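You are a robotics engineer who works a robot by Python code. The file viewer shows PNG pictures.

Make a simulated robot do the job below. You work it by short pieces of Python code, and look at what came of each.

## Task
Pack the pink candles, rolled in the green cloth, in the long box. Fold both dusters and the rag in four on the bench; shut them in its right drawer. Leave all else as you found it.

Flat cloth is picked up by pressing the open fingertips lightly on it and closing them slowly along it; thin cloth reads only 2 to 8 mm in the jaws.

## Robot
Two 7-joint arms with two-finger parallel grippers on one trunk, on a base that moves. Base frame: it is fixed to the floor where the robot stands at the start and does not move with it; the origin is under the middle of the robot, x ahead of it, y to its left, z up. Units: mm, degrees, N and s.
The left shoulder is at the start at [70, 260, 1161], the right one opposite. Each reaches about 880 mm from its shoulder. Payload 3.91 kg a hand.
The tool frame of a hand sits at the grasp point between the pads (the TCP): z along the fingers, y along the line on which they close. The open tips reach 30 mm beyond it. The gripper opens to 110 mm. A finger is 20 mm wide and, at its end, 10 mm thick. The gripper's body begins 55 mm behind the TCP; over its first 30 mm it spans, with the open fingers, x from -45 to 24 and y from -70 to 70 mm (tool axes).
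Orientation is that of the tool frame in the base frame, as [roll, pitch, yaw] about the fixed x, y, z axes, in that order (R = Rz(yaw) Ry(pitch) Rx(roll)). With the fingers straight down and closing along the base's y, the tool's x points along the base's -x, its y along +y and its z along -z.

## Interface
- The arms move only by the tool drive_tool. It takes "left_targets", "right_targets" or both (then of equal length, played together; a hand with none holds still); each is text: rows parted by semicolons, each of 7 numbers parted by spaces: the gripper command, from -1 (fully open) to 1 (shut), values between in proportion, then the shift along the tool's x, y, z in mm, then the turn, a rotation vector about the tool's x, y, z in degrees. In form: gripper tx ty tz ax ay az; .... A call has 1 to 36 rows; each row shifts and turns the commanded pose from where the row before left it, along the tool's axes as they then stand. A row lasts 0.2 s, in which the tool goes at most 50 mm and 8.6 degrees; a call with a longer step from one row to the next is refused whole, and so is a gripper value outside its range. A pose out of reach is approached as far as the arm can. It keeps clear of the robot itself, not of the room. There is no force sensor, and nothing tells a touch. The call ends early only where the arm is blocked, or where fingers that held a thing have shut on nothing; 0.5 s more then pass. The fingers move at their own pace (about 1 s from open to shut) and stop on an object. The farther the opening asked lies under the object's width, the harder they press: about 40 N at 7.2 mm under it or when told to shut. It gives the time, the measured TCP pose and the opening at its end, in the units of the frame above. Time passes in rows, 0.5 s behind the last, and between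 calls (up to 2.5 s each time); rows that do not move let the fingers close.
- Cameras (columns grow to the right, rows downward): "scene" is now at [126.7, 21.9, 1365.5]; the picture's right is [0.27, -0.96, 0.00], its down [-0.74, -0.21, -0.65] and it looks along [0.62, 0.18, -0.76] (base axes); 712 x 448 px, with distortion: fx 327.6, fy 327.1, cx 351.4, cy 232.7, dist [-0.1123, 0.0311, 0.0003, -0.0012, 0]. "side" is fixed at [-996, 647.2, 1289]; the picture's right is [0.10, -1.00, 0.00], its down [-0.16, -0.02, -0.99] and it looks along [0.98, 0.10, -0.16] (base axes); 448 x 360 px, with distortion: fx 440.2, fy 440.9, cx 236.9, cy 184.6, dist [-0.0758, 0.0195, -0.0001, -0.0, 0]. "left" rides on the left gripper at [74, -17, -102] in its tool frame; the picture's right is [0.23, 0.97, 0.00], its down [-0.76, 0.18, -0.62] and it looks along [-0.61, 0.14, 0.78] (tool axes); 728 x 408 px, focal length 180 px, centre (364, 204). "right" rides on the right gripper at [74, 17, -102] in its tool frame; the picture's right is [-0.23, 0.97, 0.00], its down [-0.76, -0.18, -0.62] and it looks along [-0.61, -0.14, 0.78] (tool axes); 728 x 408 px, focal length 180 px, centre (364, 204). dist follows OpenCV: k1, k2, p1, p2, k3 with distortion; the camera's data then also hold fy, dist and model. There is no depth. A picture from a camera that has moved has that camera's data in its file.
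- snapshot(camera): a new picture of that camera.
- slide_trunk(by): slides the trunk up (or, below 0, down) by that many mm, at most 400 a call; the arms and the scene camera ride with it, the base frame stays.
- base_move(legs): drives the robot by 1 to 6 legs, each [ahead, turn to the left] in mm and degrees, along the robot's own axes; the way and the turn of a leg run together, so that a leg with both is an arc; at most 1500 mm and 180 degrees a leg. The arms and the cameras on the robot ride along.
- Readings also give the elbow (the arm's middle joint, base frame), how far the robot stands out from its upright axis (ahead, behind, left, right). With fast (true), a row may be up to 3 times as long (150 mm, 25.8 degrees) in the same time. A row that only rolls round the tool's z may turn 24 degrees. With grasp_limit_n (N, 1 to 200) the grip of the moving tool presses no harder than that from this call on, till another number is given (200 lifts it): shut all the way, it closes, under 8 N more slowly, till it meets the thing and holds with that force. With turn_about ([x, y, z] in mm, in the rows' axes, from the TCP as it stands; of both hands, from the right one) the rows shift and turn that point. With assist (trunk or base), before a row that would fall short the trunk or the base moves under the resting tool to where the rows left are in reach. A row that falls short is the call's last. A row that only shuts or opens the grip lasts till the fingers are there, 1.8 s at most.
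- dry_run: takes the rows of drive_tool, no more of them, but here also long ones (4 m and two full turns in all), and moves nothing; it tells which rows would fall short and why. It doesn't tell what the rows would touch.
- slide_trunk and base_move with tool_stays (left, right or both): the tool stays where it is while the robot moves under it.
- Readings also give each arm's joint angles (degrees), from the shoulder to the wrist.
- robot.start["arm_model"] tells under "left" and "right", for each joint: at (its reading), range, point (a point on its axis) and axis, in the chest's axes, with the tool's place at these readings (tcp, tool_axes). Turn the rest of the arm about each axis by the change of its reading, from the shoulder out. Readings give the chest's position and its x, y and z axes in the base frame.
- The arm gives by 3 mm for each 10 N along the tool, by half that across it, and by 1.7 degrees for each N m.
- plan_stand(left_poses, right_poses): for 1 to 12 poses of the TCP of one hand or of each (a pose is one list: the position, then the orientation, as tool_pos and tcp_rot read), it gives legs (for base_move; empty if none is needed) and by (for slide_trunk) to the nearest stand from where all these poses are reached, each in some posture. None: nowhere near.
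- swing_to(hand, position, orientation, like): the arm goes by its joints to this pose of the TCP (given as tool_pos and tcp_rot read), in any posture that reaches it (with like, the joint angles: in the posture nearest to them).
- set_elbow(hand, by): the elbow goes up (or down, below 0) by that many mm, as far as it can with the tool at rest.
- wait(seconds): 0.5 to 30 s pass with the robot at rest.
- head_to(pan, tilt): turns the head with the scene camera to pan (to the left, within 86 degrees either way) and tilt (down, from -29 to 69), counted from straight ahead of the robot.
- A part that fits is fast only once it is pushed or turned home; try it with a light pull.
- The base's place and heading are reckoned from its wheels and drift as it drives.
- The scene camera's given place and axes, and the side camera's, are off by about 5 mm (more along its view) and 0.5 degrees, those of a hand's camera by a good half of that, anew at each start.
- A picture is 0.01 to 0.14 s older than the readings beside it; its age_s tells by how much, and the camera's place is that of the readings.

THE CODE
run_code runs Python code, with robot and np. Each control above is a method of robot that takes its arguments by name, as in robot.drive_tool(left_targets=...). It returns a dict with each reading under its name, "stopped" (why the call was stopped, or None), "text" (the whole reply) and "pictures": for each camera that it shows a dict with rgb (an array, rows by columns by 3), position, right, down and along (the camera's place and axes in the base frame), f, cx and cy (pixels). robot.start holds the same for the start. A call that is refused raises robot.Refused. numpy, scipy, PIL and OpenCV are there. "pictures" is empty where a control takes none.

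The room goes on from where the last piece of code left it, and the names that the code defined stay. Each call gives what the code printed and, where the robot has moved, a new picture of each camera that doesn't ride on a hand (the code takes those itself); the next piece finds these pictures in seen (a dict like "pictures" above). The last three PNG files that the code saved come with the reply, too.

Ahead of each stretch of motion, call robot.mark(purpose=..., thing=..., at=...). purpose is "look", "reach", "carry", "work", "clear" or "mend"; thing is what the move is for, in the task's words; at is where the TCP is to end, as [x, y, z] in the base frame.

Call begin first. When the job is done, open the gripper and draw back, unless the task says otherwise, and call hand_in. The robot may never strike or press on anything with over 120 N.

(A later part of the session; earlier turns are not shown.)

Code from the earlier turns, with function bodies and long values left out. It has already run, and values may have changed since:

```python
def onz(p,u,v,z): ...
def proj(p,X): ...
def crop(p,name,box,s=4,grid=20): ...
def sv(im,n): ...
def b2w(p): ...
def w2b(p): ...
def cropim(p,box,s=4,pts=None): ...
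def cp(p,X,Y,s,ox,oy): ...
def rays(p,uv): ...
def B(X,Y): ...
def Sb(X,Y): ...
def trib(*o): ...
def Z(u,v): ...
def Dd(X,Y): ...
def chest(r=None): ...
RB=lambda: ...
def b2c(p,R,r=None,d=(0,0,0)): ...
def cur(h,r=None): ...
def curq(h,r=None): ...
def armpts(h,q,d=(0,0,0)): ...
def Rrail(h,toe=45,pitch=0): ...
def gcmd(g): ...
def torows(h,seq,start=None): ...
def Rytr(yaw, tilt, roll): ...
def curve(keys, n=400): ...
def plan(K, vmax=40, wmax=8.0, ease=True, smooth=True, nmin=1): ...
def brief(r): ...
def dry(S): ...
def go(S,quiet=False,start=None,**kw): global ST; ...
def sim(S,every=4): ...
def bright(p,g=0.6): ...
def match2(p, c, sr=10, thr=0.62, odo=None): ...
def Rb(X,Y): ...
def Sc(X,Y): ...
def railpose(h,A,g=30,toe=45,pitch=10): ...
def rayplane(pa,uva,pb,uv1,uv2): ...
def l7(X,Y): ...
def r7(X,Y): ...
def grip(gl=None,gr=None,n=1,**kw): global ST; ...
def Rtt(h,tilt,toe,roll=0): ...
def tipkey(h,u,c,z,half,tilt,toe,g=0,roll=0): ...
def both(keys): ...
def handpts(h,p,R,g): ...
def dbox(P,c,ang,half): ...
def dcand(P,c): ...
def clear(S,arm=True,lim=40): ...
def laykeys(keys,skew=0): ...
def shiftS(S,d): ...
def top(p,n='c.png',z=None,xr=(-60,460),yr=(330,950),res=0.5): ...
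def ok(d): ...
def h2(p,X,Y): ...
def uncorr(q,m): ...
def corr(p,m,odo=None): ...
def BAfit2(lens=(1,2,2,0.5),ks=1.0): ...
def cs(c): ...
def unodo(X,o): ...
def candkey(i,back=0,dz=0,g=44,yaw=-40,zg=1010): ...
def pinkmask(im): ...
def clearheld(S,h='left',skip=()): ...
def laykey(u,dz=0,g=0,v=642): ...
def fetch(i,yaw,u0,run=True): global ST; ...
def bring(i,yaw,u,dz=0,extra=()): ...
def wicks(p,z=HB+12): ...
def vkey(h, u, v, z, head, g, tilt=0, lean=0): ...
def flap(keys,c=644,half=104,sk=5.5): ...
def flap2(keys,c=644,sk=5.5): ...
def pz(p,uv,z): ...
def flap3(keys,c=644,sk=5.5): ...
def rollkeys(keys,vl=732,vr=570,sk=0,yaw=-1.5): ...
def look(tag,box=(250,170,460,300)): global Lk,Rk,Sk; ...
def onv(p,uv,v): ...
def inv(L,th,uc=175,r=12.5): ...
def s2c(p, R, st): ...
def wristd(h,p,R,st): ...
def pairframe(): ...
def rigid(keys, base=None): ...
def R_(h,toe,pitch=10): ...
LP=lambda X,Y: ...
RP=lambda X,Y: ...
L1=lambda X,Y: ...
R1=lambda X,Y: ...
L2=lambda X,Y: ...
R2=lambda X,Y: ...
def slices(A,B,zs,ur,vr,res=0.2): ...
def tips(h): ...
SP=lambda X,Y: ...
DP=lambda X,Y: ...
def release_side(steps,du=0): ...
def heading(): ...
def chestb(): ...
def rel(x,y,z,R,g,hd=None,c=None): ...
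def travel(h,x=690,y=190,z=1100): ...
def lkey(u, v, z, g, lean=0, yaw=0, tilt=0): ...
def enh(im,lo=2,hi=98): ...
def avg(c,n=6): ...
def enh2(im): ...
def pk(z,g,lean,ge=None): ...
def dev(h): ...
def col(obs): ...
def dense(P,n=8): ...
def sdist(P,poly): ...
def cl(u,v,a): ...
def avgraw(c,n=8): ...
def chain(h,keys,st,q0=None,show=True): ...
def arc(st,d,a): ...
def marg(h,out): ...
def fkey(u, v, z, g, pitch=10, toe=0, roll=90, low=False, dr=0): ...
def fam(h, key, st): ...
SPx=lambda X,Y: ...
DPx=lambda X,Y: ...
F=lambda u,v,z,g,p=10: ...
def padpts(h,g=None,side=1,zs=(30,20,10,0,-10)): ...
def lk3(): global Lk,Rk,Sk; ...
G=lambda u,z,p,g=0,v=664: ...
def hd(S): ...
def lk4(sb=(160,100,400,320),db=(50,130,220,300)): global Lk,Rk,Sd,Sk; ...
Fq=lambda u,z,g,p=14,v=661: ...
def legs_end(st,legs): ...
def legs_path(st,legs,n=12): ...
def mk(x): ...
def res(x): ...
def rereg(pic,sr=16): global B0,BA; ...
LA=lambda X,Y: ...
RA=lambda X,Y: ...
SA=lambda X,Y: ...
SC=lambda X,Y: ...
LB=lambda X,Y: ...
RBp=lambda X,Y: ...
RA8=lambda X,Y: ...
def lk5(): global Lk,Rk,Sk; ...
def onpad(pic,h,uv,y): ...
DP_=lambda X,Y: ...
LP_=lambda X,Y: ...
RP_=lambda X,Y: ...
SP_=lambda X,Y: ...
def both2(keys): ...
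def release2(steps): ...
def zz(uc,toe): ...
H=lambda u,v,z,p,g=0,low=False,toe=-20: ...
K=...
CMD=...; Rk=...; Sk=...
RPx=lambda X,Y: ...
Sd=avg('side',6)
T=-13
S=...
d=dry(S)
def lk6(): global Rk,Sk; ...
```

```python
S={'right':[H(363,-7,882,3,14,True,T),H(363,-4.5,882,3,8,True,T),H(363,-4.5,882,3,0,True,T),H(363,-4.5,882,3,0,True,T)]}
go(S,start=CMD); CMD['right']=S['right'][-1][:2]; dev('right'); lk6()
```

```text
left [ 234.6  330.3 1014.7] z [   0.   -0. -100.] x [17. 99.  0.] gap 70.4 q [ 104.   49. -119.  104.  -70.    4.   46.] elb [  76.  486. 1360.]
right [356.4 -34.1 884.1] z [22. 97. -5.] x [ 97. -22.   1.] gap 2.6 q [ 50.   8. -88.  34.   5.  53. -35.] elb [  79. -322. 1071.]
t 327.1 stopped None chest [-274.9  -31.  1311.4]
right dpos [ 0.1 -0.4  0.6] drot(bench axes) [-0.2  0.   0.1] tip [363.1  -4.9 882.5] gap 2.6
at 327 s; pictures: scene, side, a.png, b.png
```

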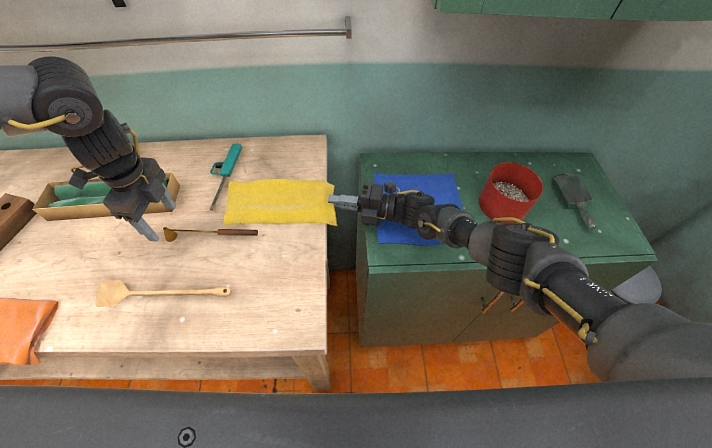

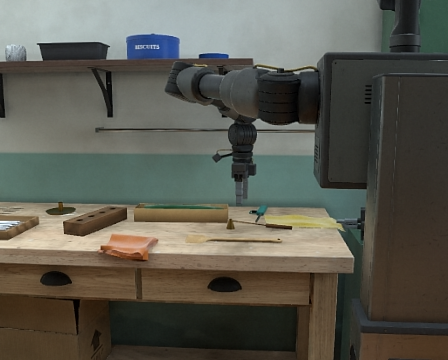

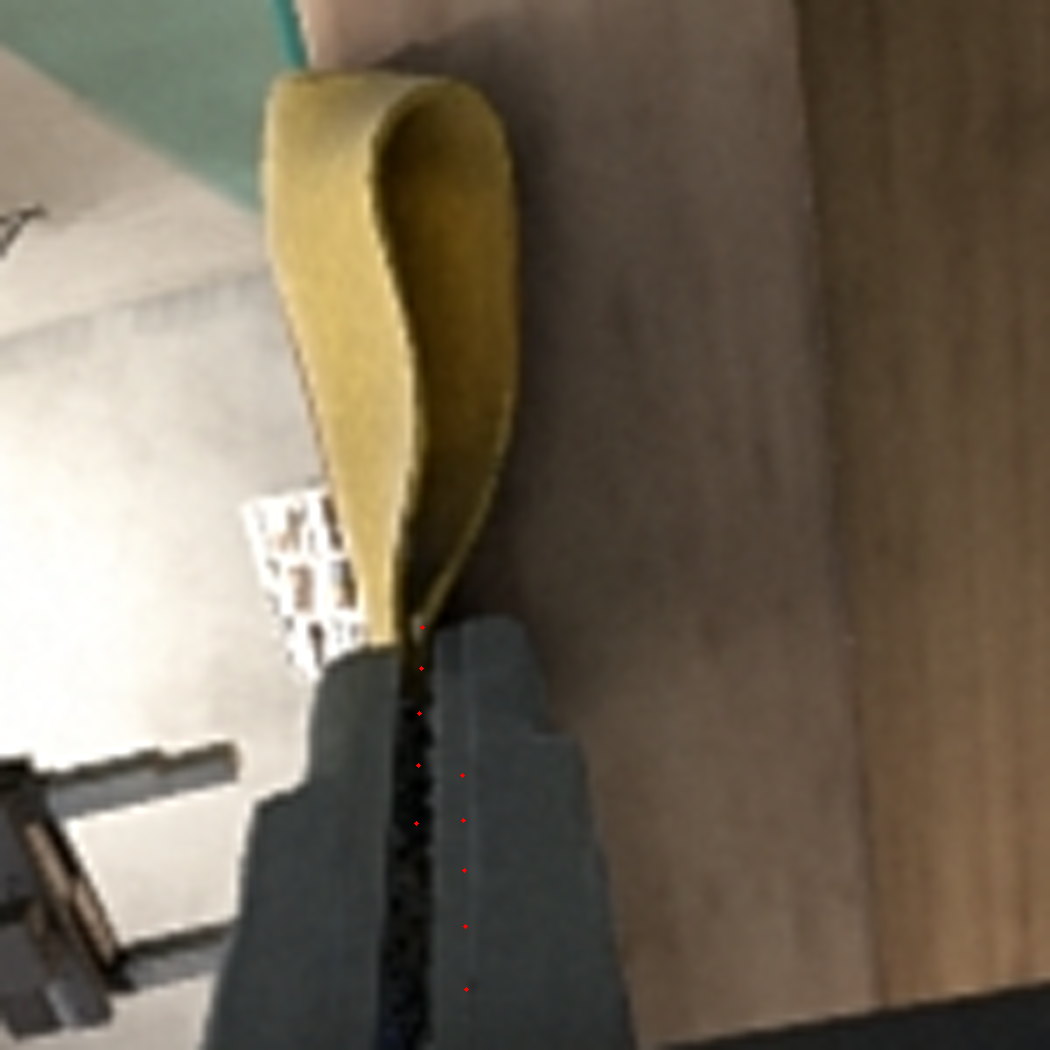

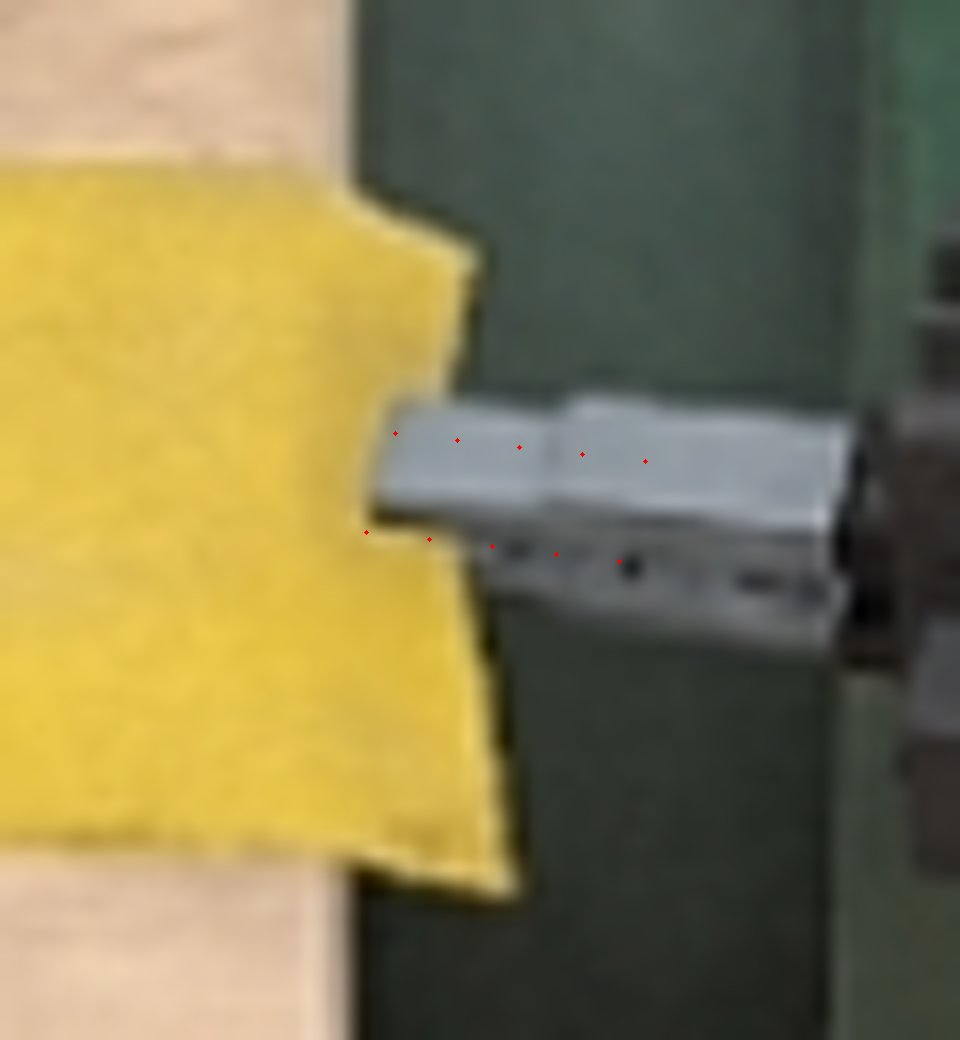

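```python
Y=lambda u,v,z,p,g=0,low=False: H(u,v,z,p,g,low,T)
S=plan({'right':[Y(363,-28,930,12),Y(361,-58,1030,28),Y(338,-92,1115,42),Y(265,-108,1118,46),Y(186,-100,1100,48)]},30,7); d=dry(S); clear(S,lim=50)
```

```text
16 rows: every row is in reach
right {'bench': (11.8, 0), 'cab': (38.6, 0), 'upper': (37.3, 9)} ikerr 0.0 qmin [ 53.  12. -99.  44. -41. -10. -35.] qmax [ 98.  41. -90. 129.   4.  46.  -2.]
at 327 s; pictures: scene, side
```

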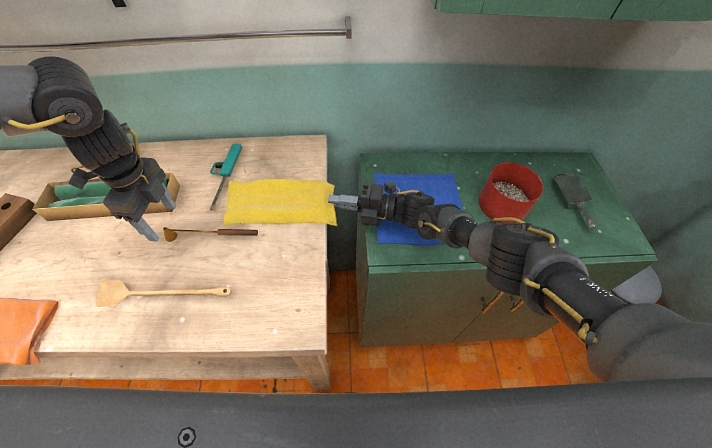

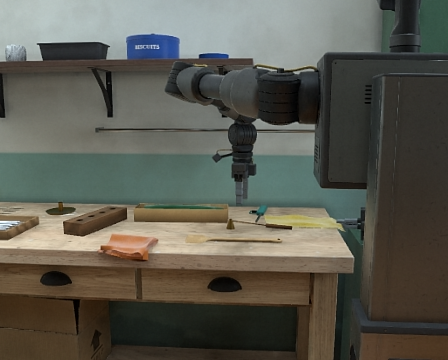

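```python
robot.mark(purpose='work',thing='yellow duster (second fold)',at=b2w([180,-20,903]).tolist())
go(S,start=CMD); CMD['right']=S['right'][-1][:2]
Rk=cs('right'); Sk=cs('scene'); Lk=cs('left')
sv(np.vstack([cropim(Rk,(0,0,728,408),2),cropim(Lk,(0,0,728,408),2)]),'a.png'); crop(Sk,'b.png',(240,130,480,330),5,20)
```

```text
left [ 234.6  330.3 1014.7] z [   0.   -0. -100.] x [17. 99.  0.] gap 70.4 q [ 104.   49. -119.  104.  -70.    4.   46.] elb [  76.  486. 1360.]
right [ 179.6 -120.4 1122. ] z [ 22.  65. -72.] x [ 97. -15.  17.] gap 2.6 q [  99.   40. -102.  129.  -39.   -9.   -1.] elb [  86. -524. 1351.]
t 330.7 stopped None chest [-274.9  -31.  1310.4]
at 331 s; pictures: scene, side, a.png, b.png
```

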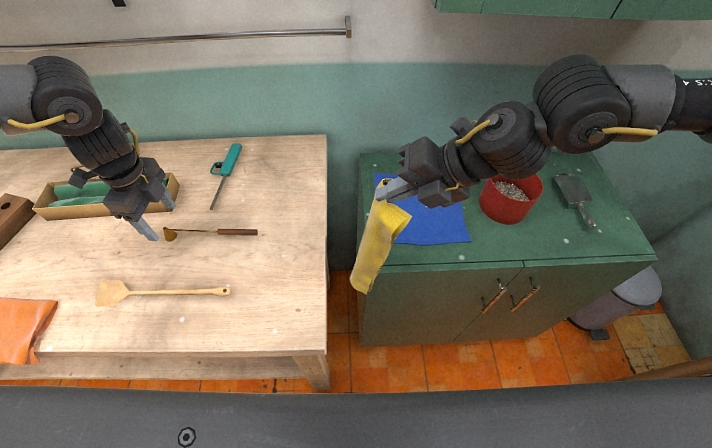

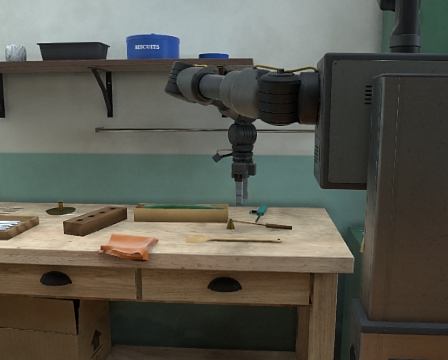

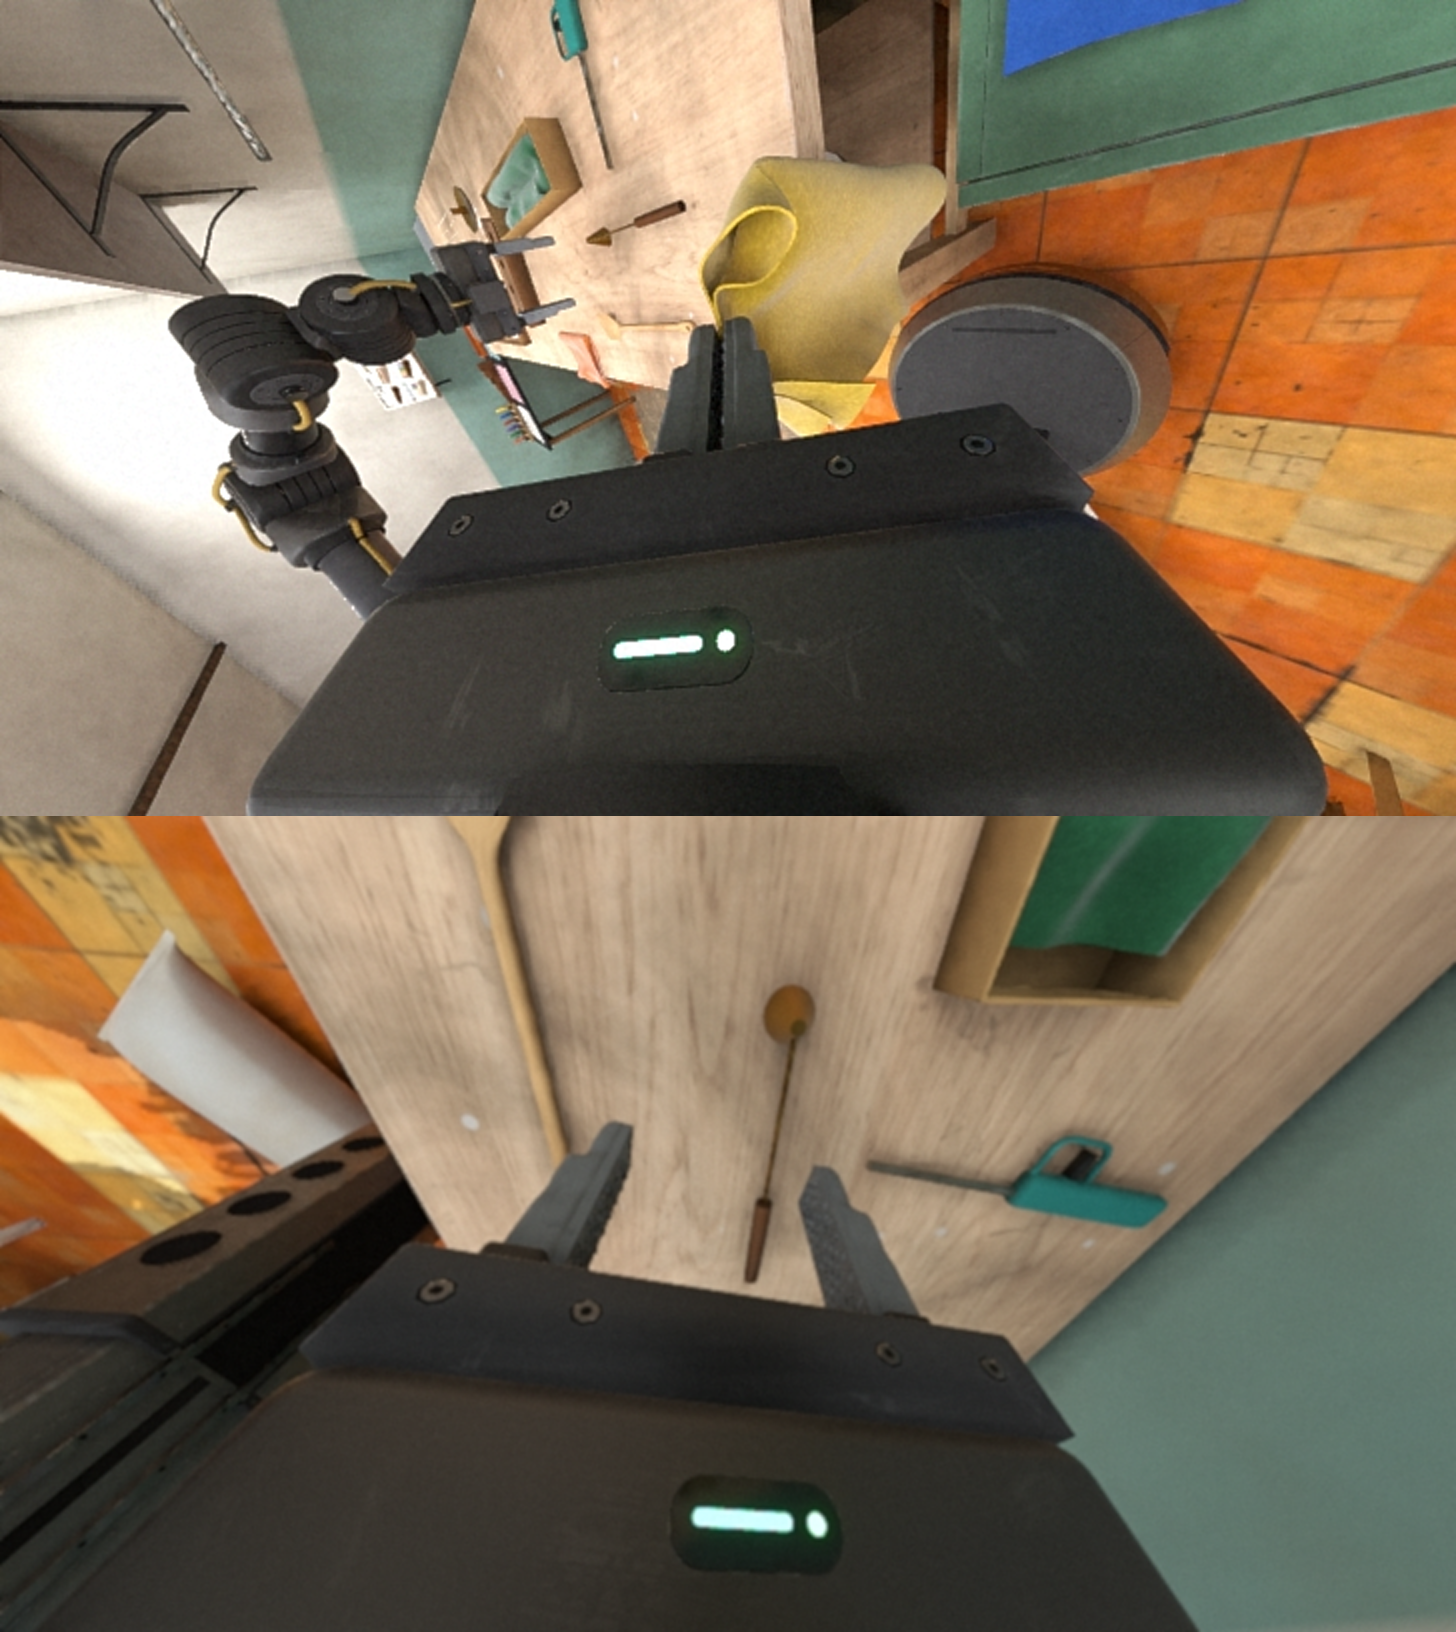

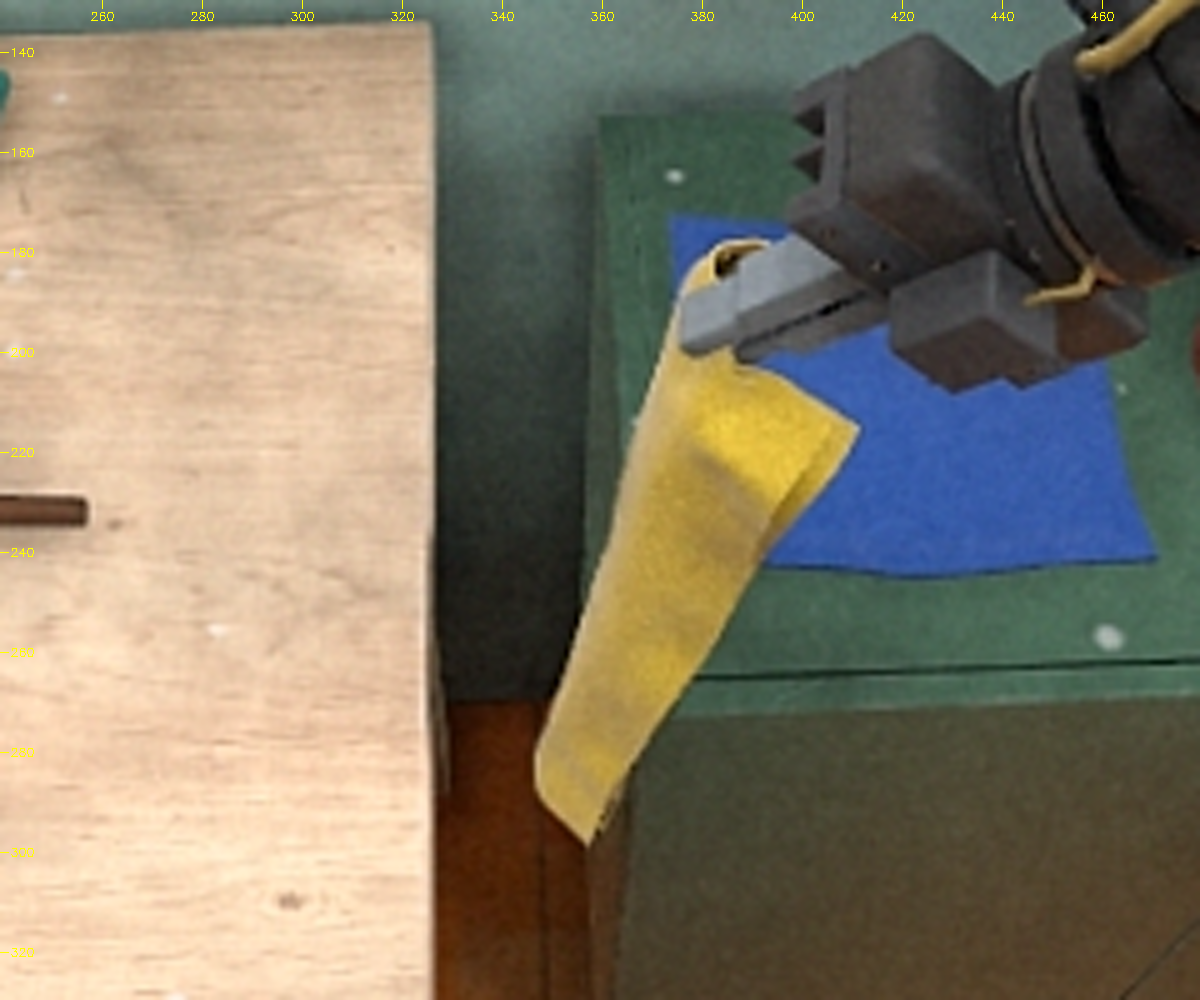

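```python
S=plan({'right':[Y(186,-40,1088,50),Y(186,40,1066,54),Y(186,100,1035,57),Y(186,145,997,58)]},26,6); d=dry(S); clear(S); hd({'left':[(*cur('left'),70)]*len(S['right']),'right':S['right']})
def lk7(xr=(40,340),yr=(-100,260)):
    global Rk,Sk,Lk,Sd
    Rk=avg('right',2); Sk=avg('scene',3); Sd=avg('side',3)
    sv(cropim(Rk,(100,0,728,300),2),'a.png'); top(Sk,'b.png',z=882,xr=xr,yr=yr,res=0.35); crop(Sd,'c.png',(240,170,370,290),8,10)
if ok(d['text']):
    go(S,start=CMD); CMD['right']=S['right'][-1][:2]; lk7()
```

```text
12 rows: every row is in reach
right {} ikerr 0.0 qmin [  92.   -7. -106.   97.  -46.  -19.    0.] qmax [  99.   38. -101.  128.  -39.  -11.   13.]
hand-hand [367, 344, 320, 296, 272, 249, 226, 205, 185, 167, 148, 140]
left [ 235.   330.7 1014.6] z [   0.   -0. -100.] x [17. 99.  0.] gap 70.4 q [ 103.   49. -119.  104.  -69.    4.   46.] elb [  77.  486. 1361.]
right [ 178.8  129.6 1021.9] z [ 23.  52. -82.] x [ 97. -12.  19.] gap 2.6 q [  91.   -7. -106.   97.  -44.  -20.   10.] elb [ 161. -230. 1313.]
t 335.8 stopped None chest [-275.   -30.8 1313.6]
at 336 s; pictures: scene, side, a.png, b.png, c.png
```

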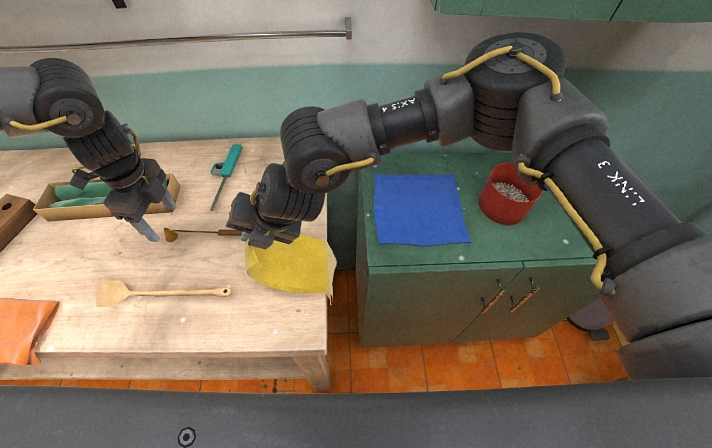

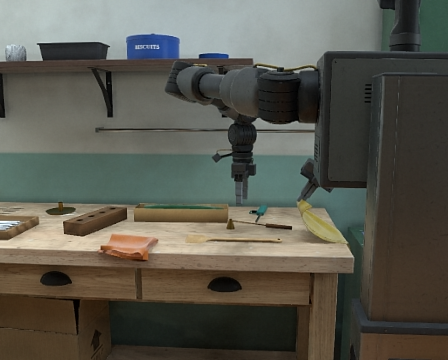

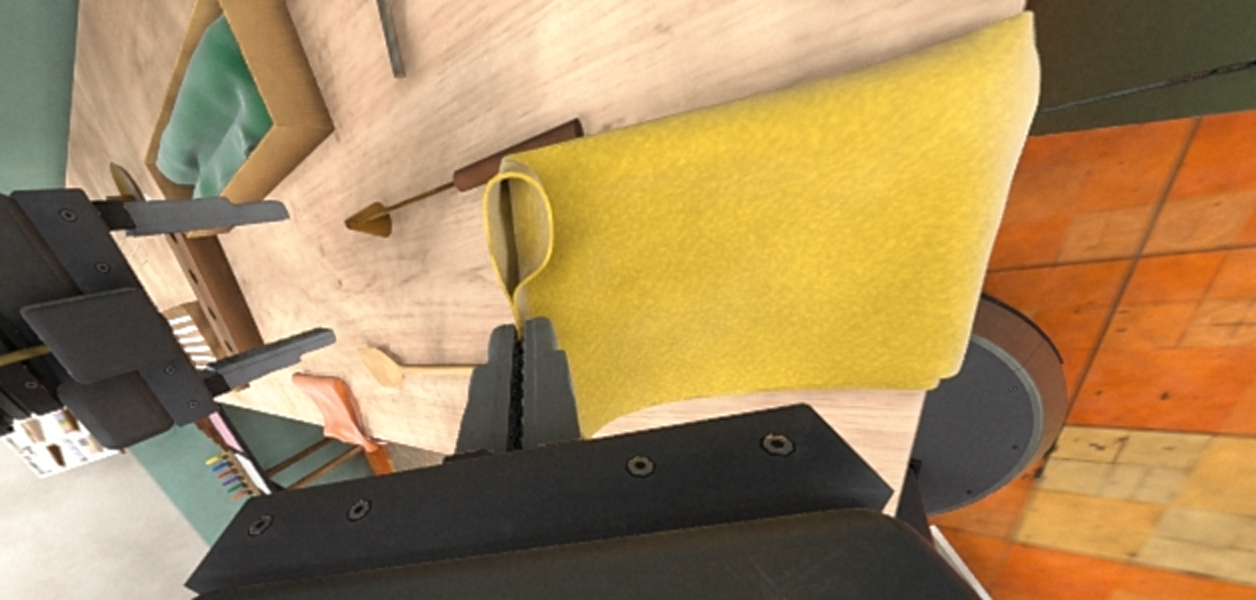

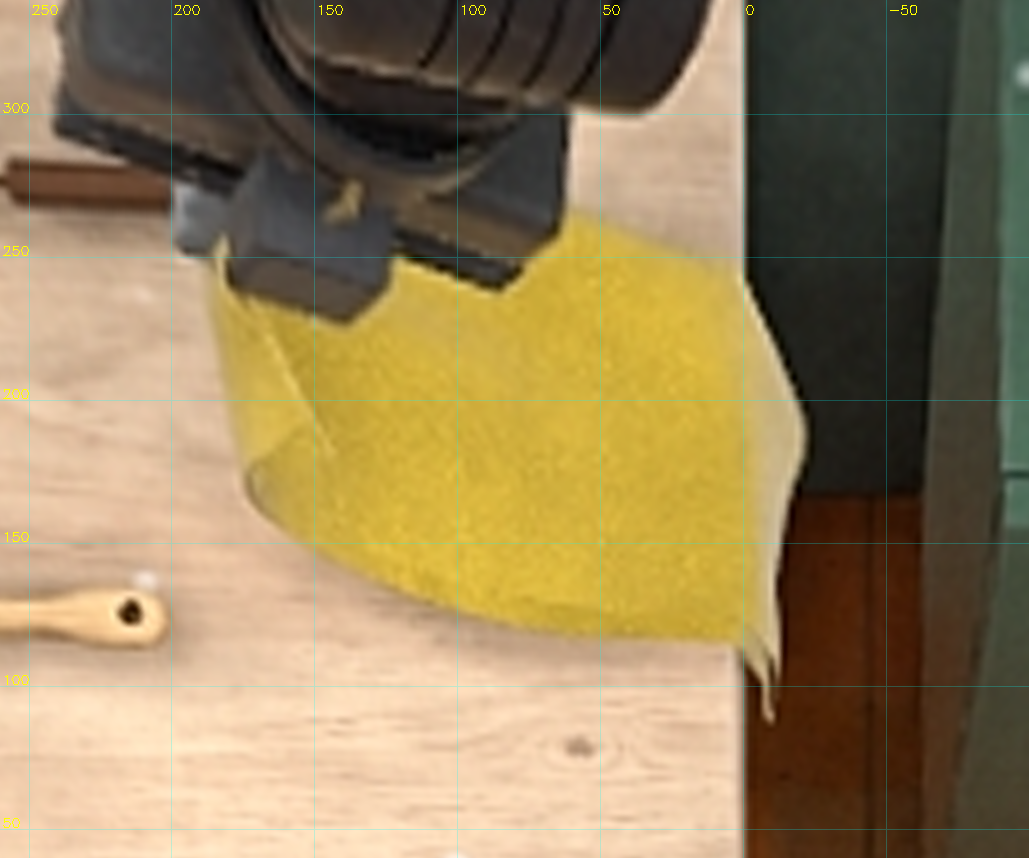

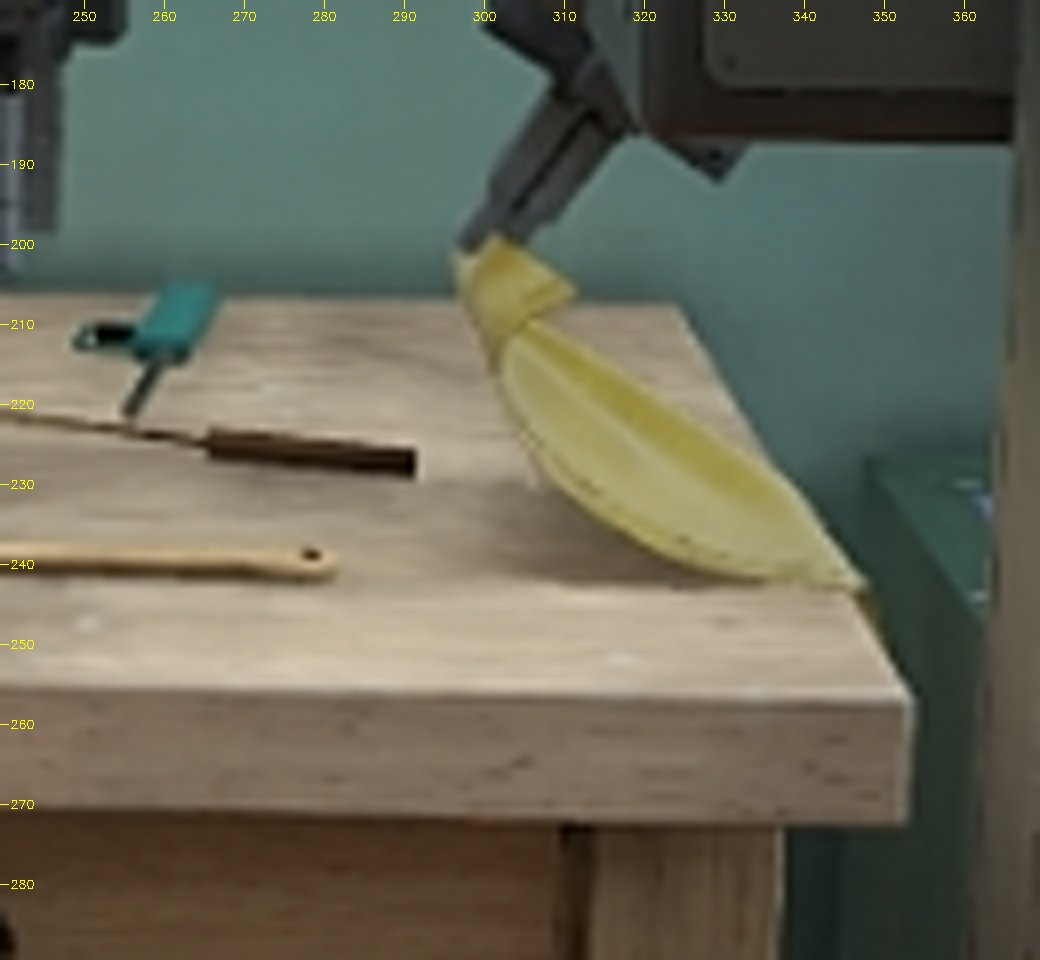

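```python
S=plan({'right':[Y(186,166,999,56),Y(186,183,998,53),Y(186,180,980,52),Y(186,166,966,54)]},16,5); d=dry(S); clear(S); hd({'left':[(*cur('left'),70)]*len(S['right']),'right':S['right']})
if ok(d['text']):
    go(S,start=CMD); CMD['right']=S['right'][-1][:2]; lk7()
```

```text
6 rows: every row is in reach
right {} ikerr 0.0 qmin [  86.   -9. -109.   93.  -44.  -22.    4.] qmax [  91.   -8. -106.   96.  -37.  -20.   10.]
hand-hand [133, 121, 113, 116, 122, 127]
left [ 234.9  330.5 1014.7] z [   0.   -0. -100.] x [17. 99.  0.] gap 70.4 q [ 104.   49. -119.  104.  -70.    4.   46.] elb [  76.  486. 1360.]
right [179.1 148.5 989.5] z [ 23.  57. -79.] x [ 97. -13.  18.] gap 2.6 q [  86.   -8. -109.   94.  -37.  -22.    5.] elb [ 159. -225. 1279.]
t 337.9 stopped None chest [-275.   -31.  1311.5]
at 339 s; pictures: scene, side, a.png, b.png, c.png
```

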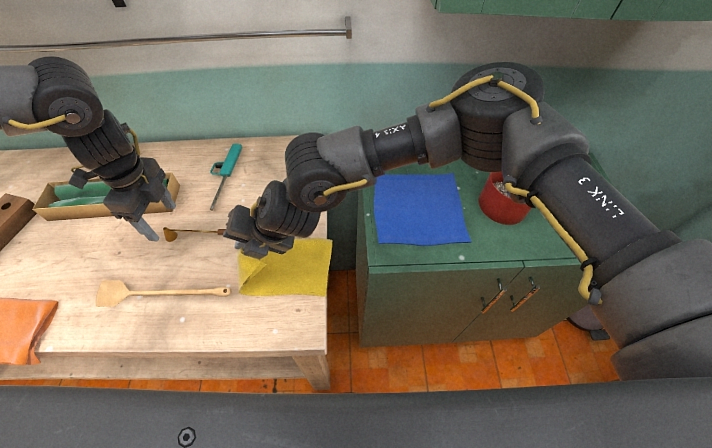

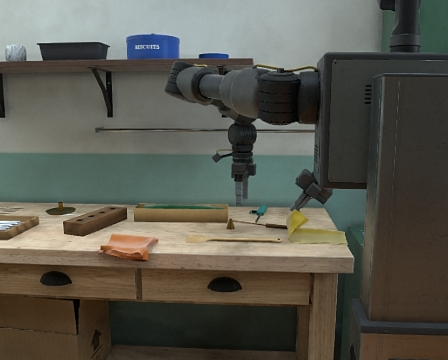

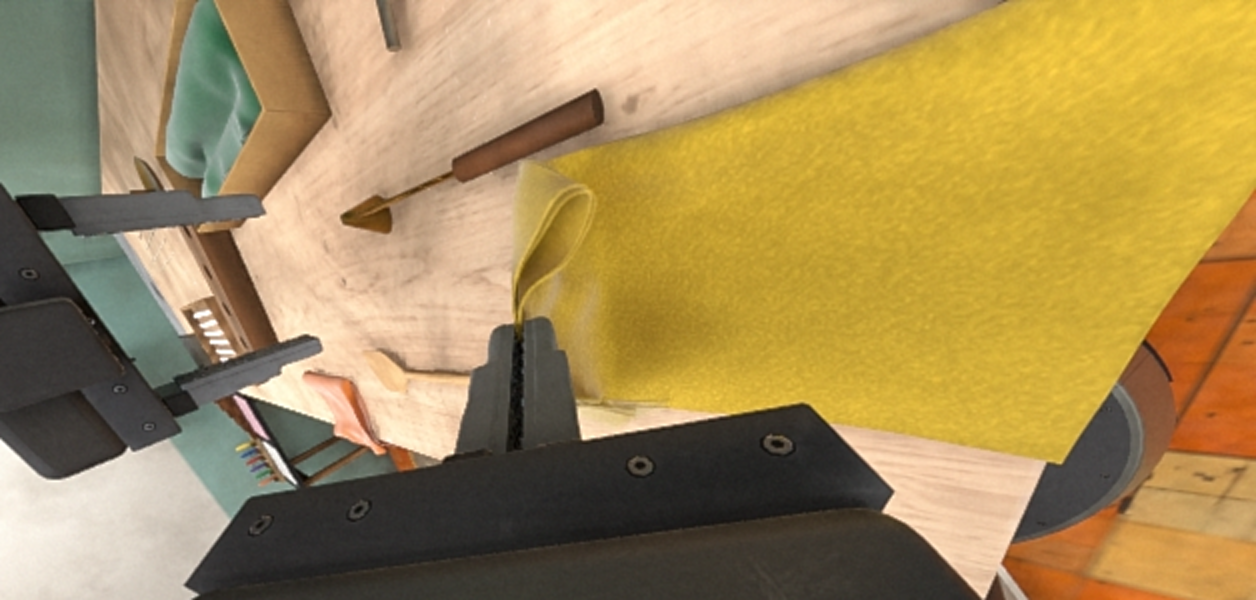

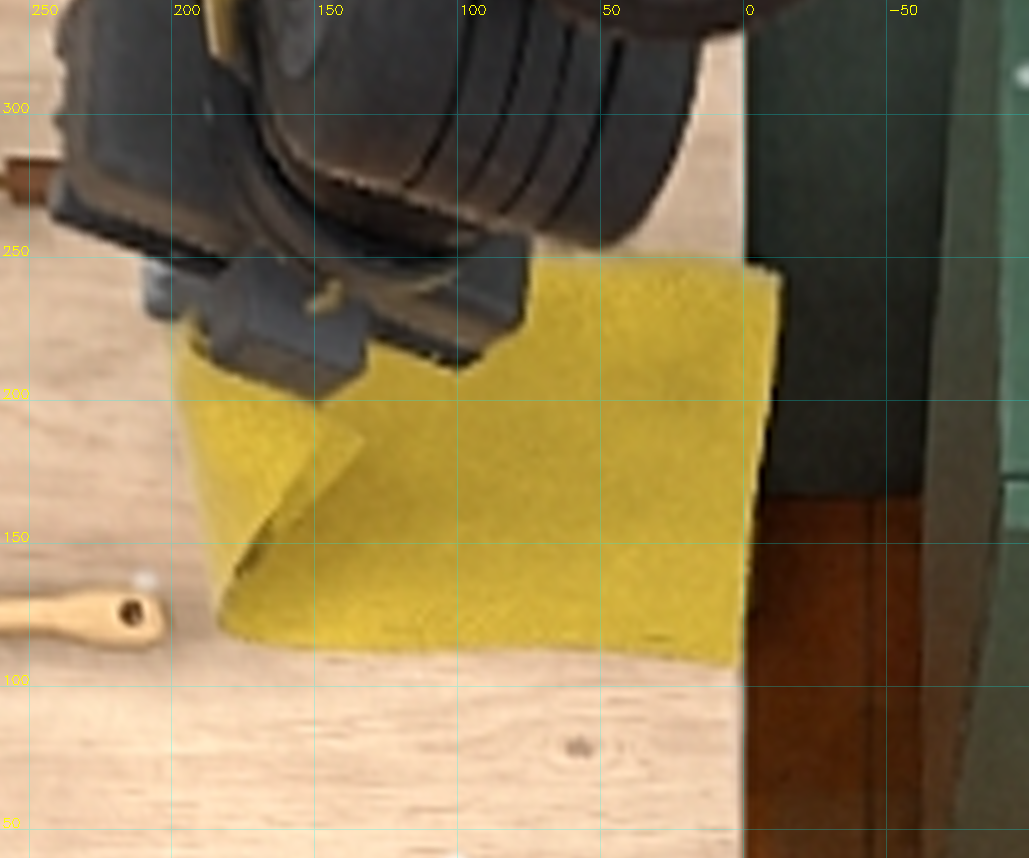

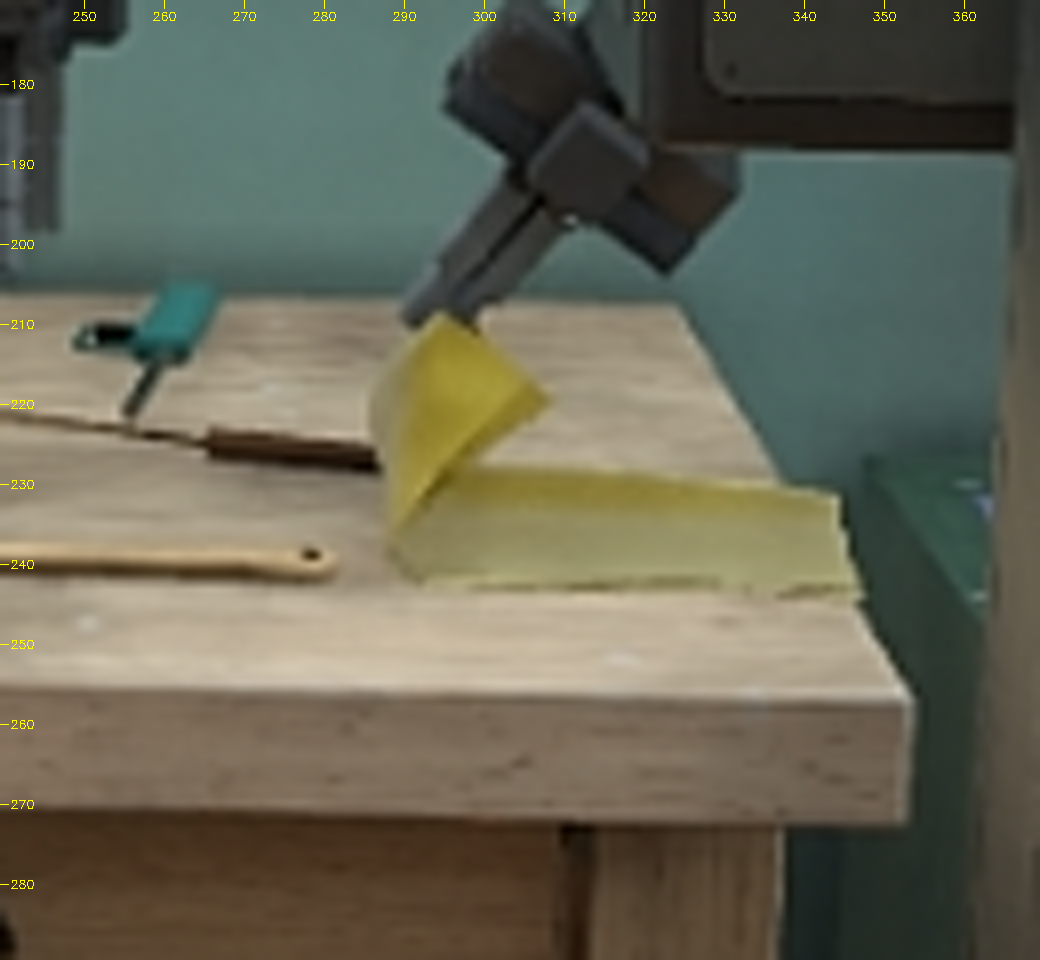

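```python
S=plan({'right':[Y(185,140,985,46),Y(183,100,990,34),Y(181,58,966,20)]},24,7); d=dry(S); clear(S)
if ok(d['text']):
    go(S,start=CMD); CMD['right']=S['right'][-1][:2]; lk7()
```

```text
7 rows: every row is in reach
right {} ikerr 0.0 qmin [  65.   -5. -110.   97.  -34.  -26.  -33.] qmax [  86.   24. -109.  109.    7.  -11.    4.]
left [ 234.9  330.6 1014.7] z [   0.   -0. -100.] x [17. 99. -0.] gap 70.4 q [ 104.   49. -119.  104.  -70.    4.   46.] elb [  76.  486. 1360.]
right [174.4  30.  976.3] z [ 23.  91. -34.] x [ 97. -21.   8.] gap 2.6 q [  66.   24. -111.  107.    8.  -12.  -32.] elb [ 105. -431. 1155.]
t 340.4 stopped None chest [-275.1  -31.  1310.2]
at 341 s; pictures: scene, side, a.png, b.png, c.png
```

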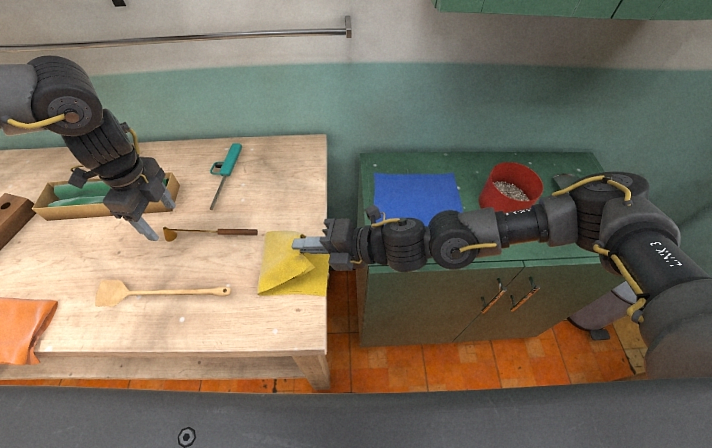

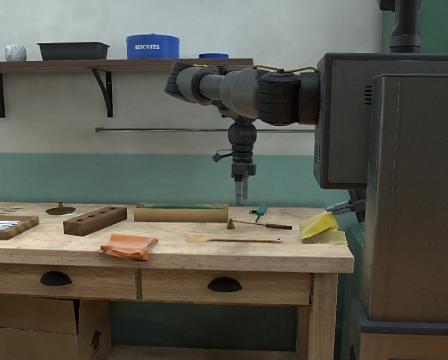

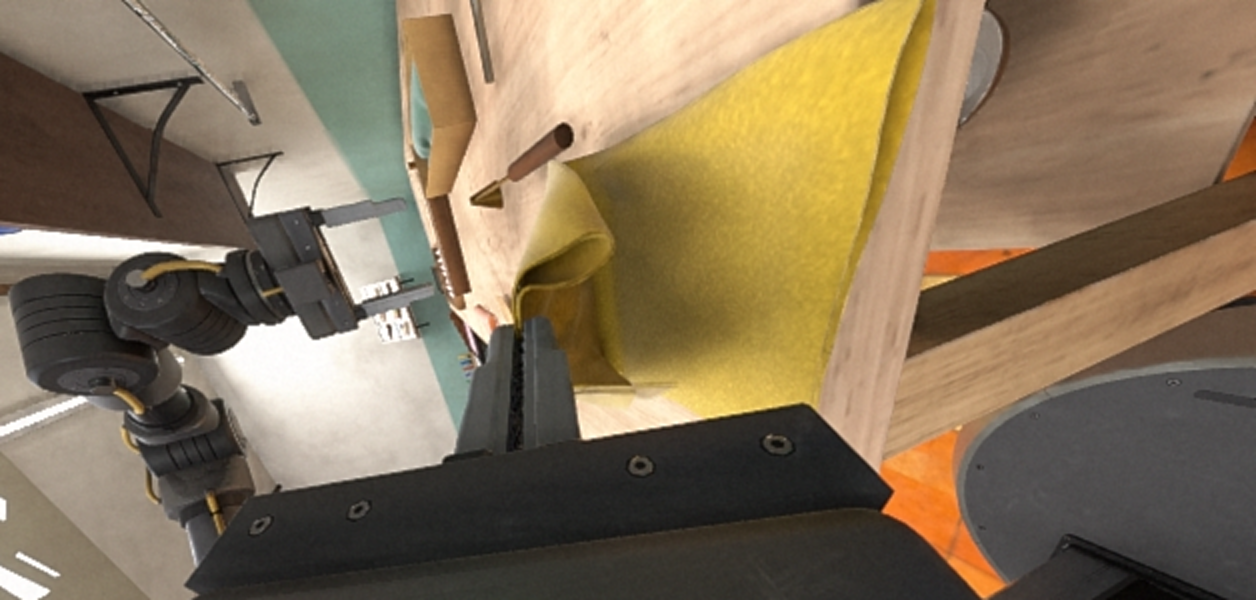

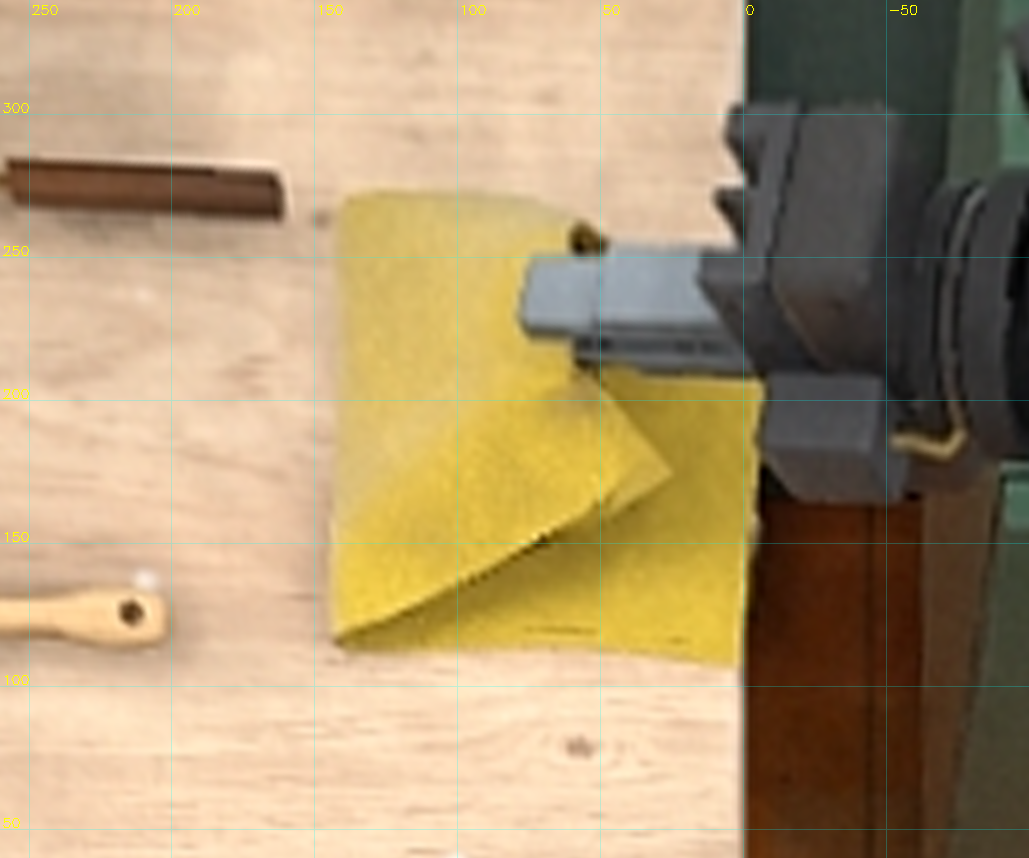

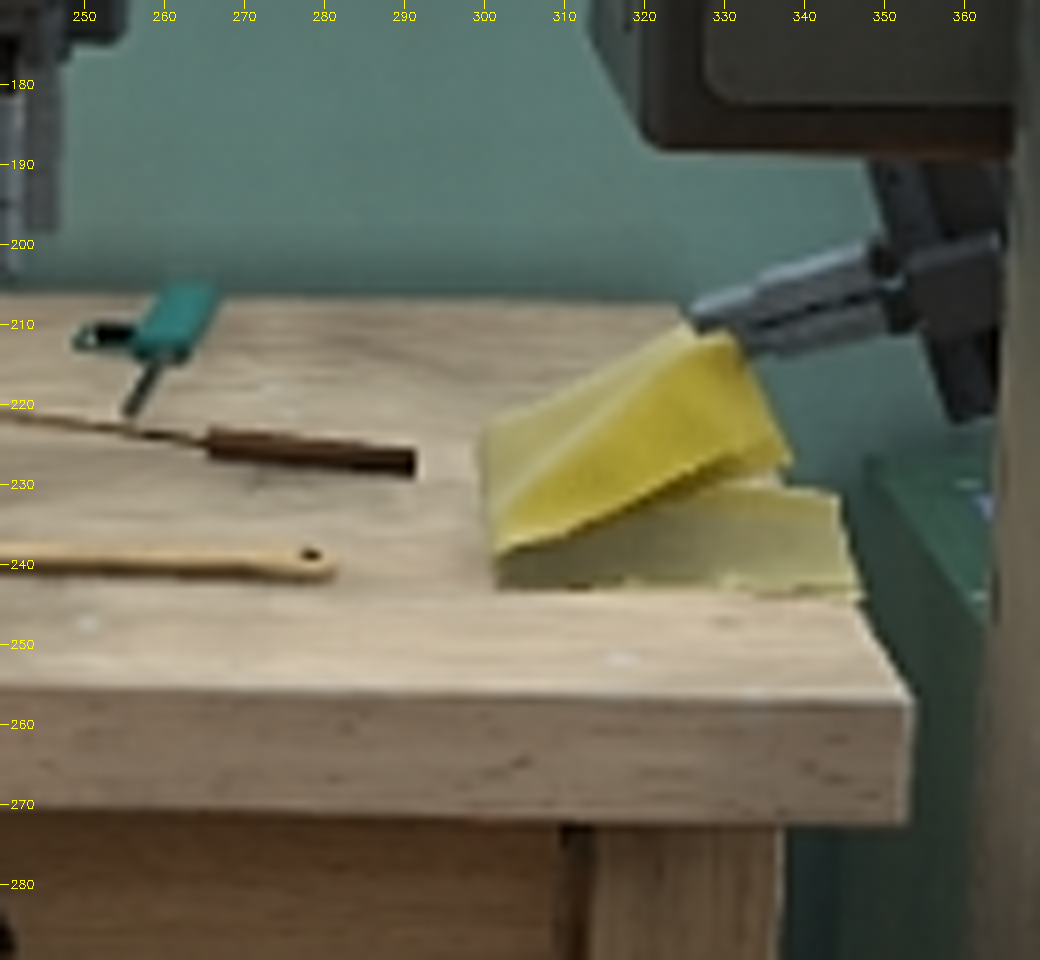

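```python
print(trib((Sk,*proj(Sk,b2w([175,25,882]))[0]),(Sd,*cp(Sd,790,462,8,240,170))))
S=plan({'right':[Y(180,36,950,12),Y(179,18,928,8)]},16,6); d=dry(S); clear(S)
if ok(d['text']):
    go(S,start=CMD); CMD['right']=S['right'][-1][:2]; lk7()
```

```text
(array([153.5,  19.9, 921.8]), [1.2, 1.2])
5 rows: every row is in reach
right {'bench': (33.7, 4)} ikerr 0.0 qmin [  55.   25. -111.   97.   10.   -9.  -39.] qmax [  64.   28. -111.  106.   20.    8.  -34.]
left [ 235.   330.5 1014.7] z [   0.   -0. -100.] x [17. 99.  0.] gap 70.4 q [ 104.   49. -119.  104.  -70.    4.   46.] elb [  76.  486. 1360.]
right [172.6 -11.8 932.2] z [ 22.  96. -14.] x [ 97. -22.   3.] gap 2.6 q [  55.   29. -110.   98.   20.    8.  -39.] elb [  59. -458. 1102.]
t 342.1 stopped None chest [-274.9  -31.1 1310.2]
at 342 s; pictures: scene, side, a.png, b.png, c.png
```

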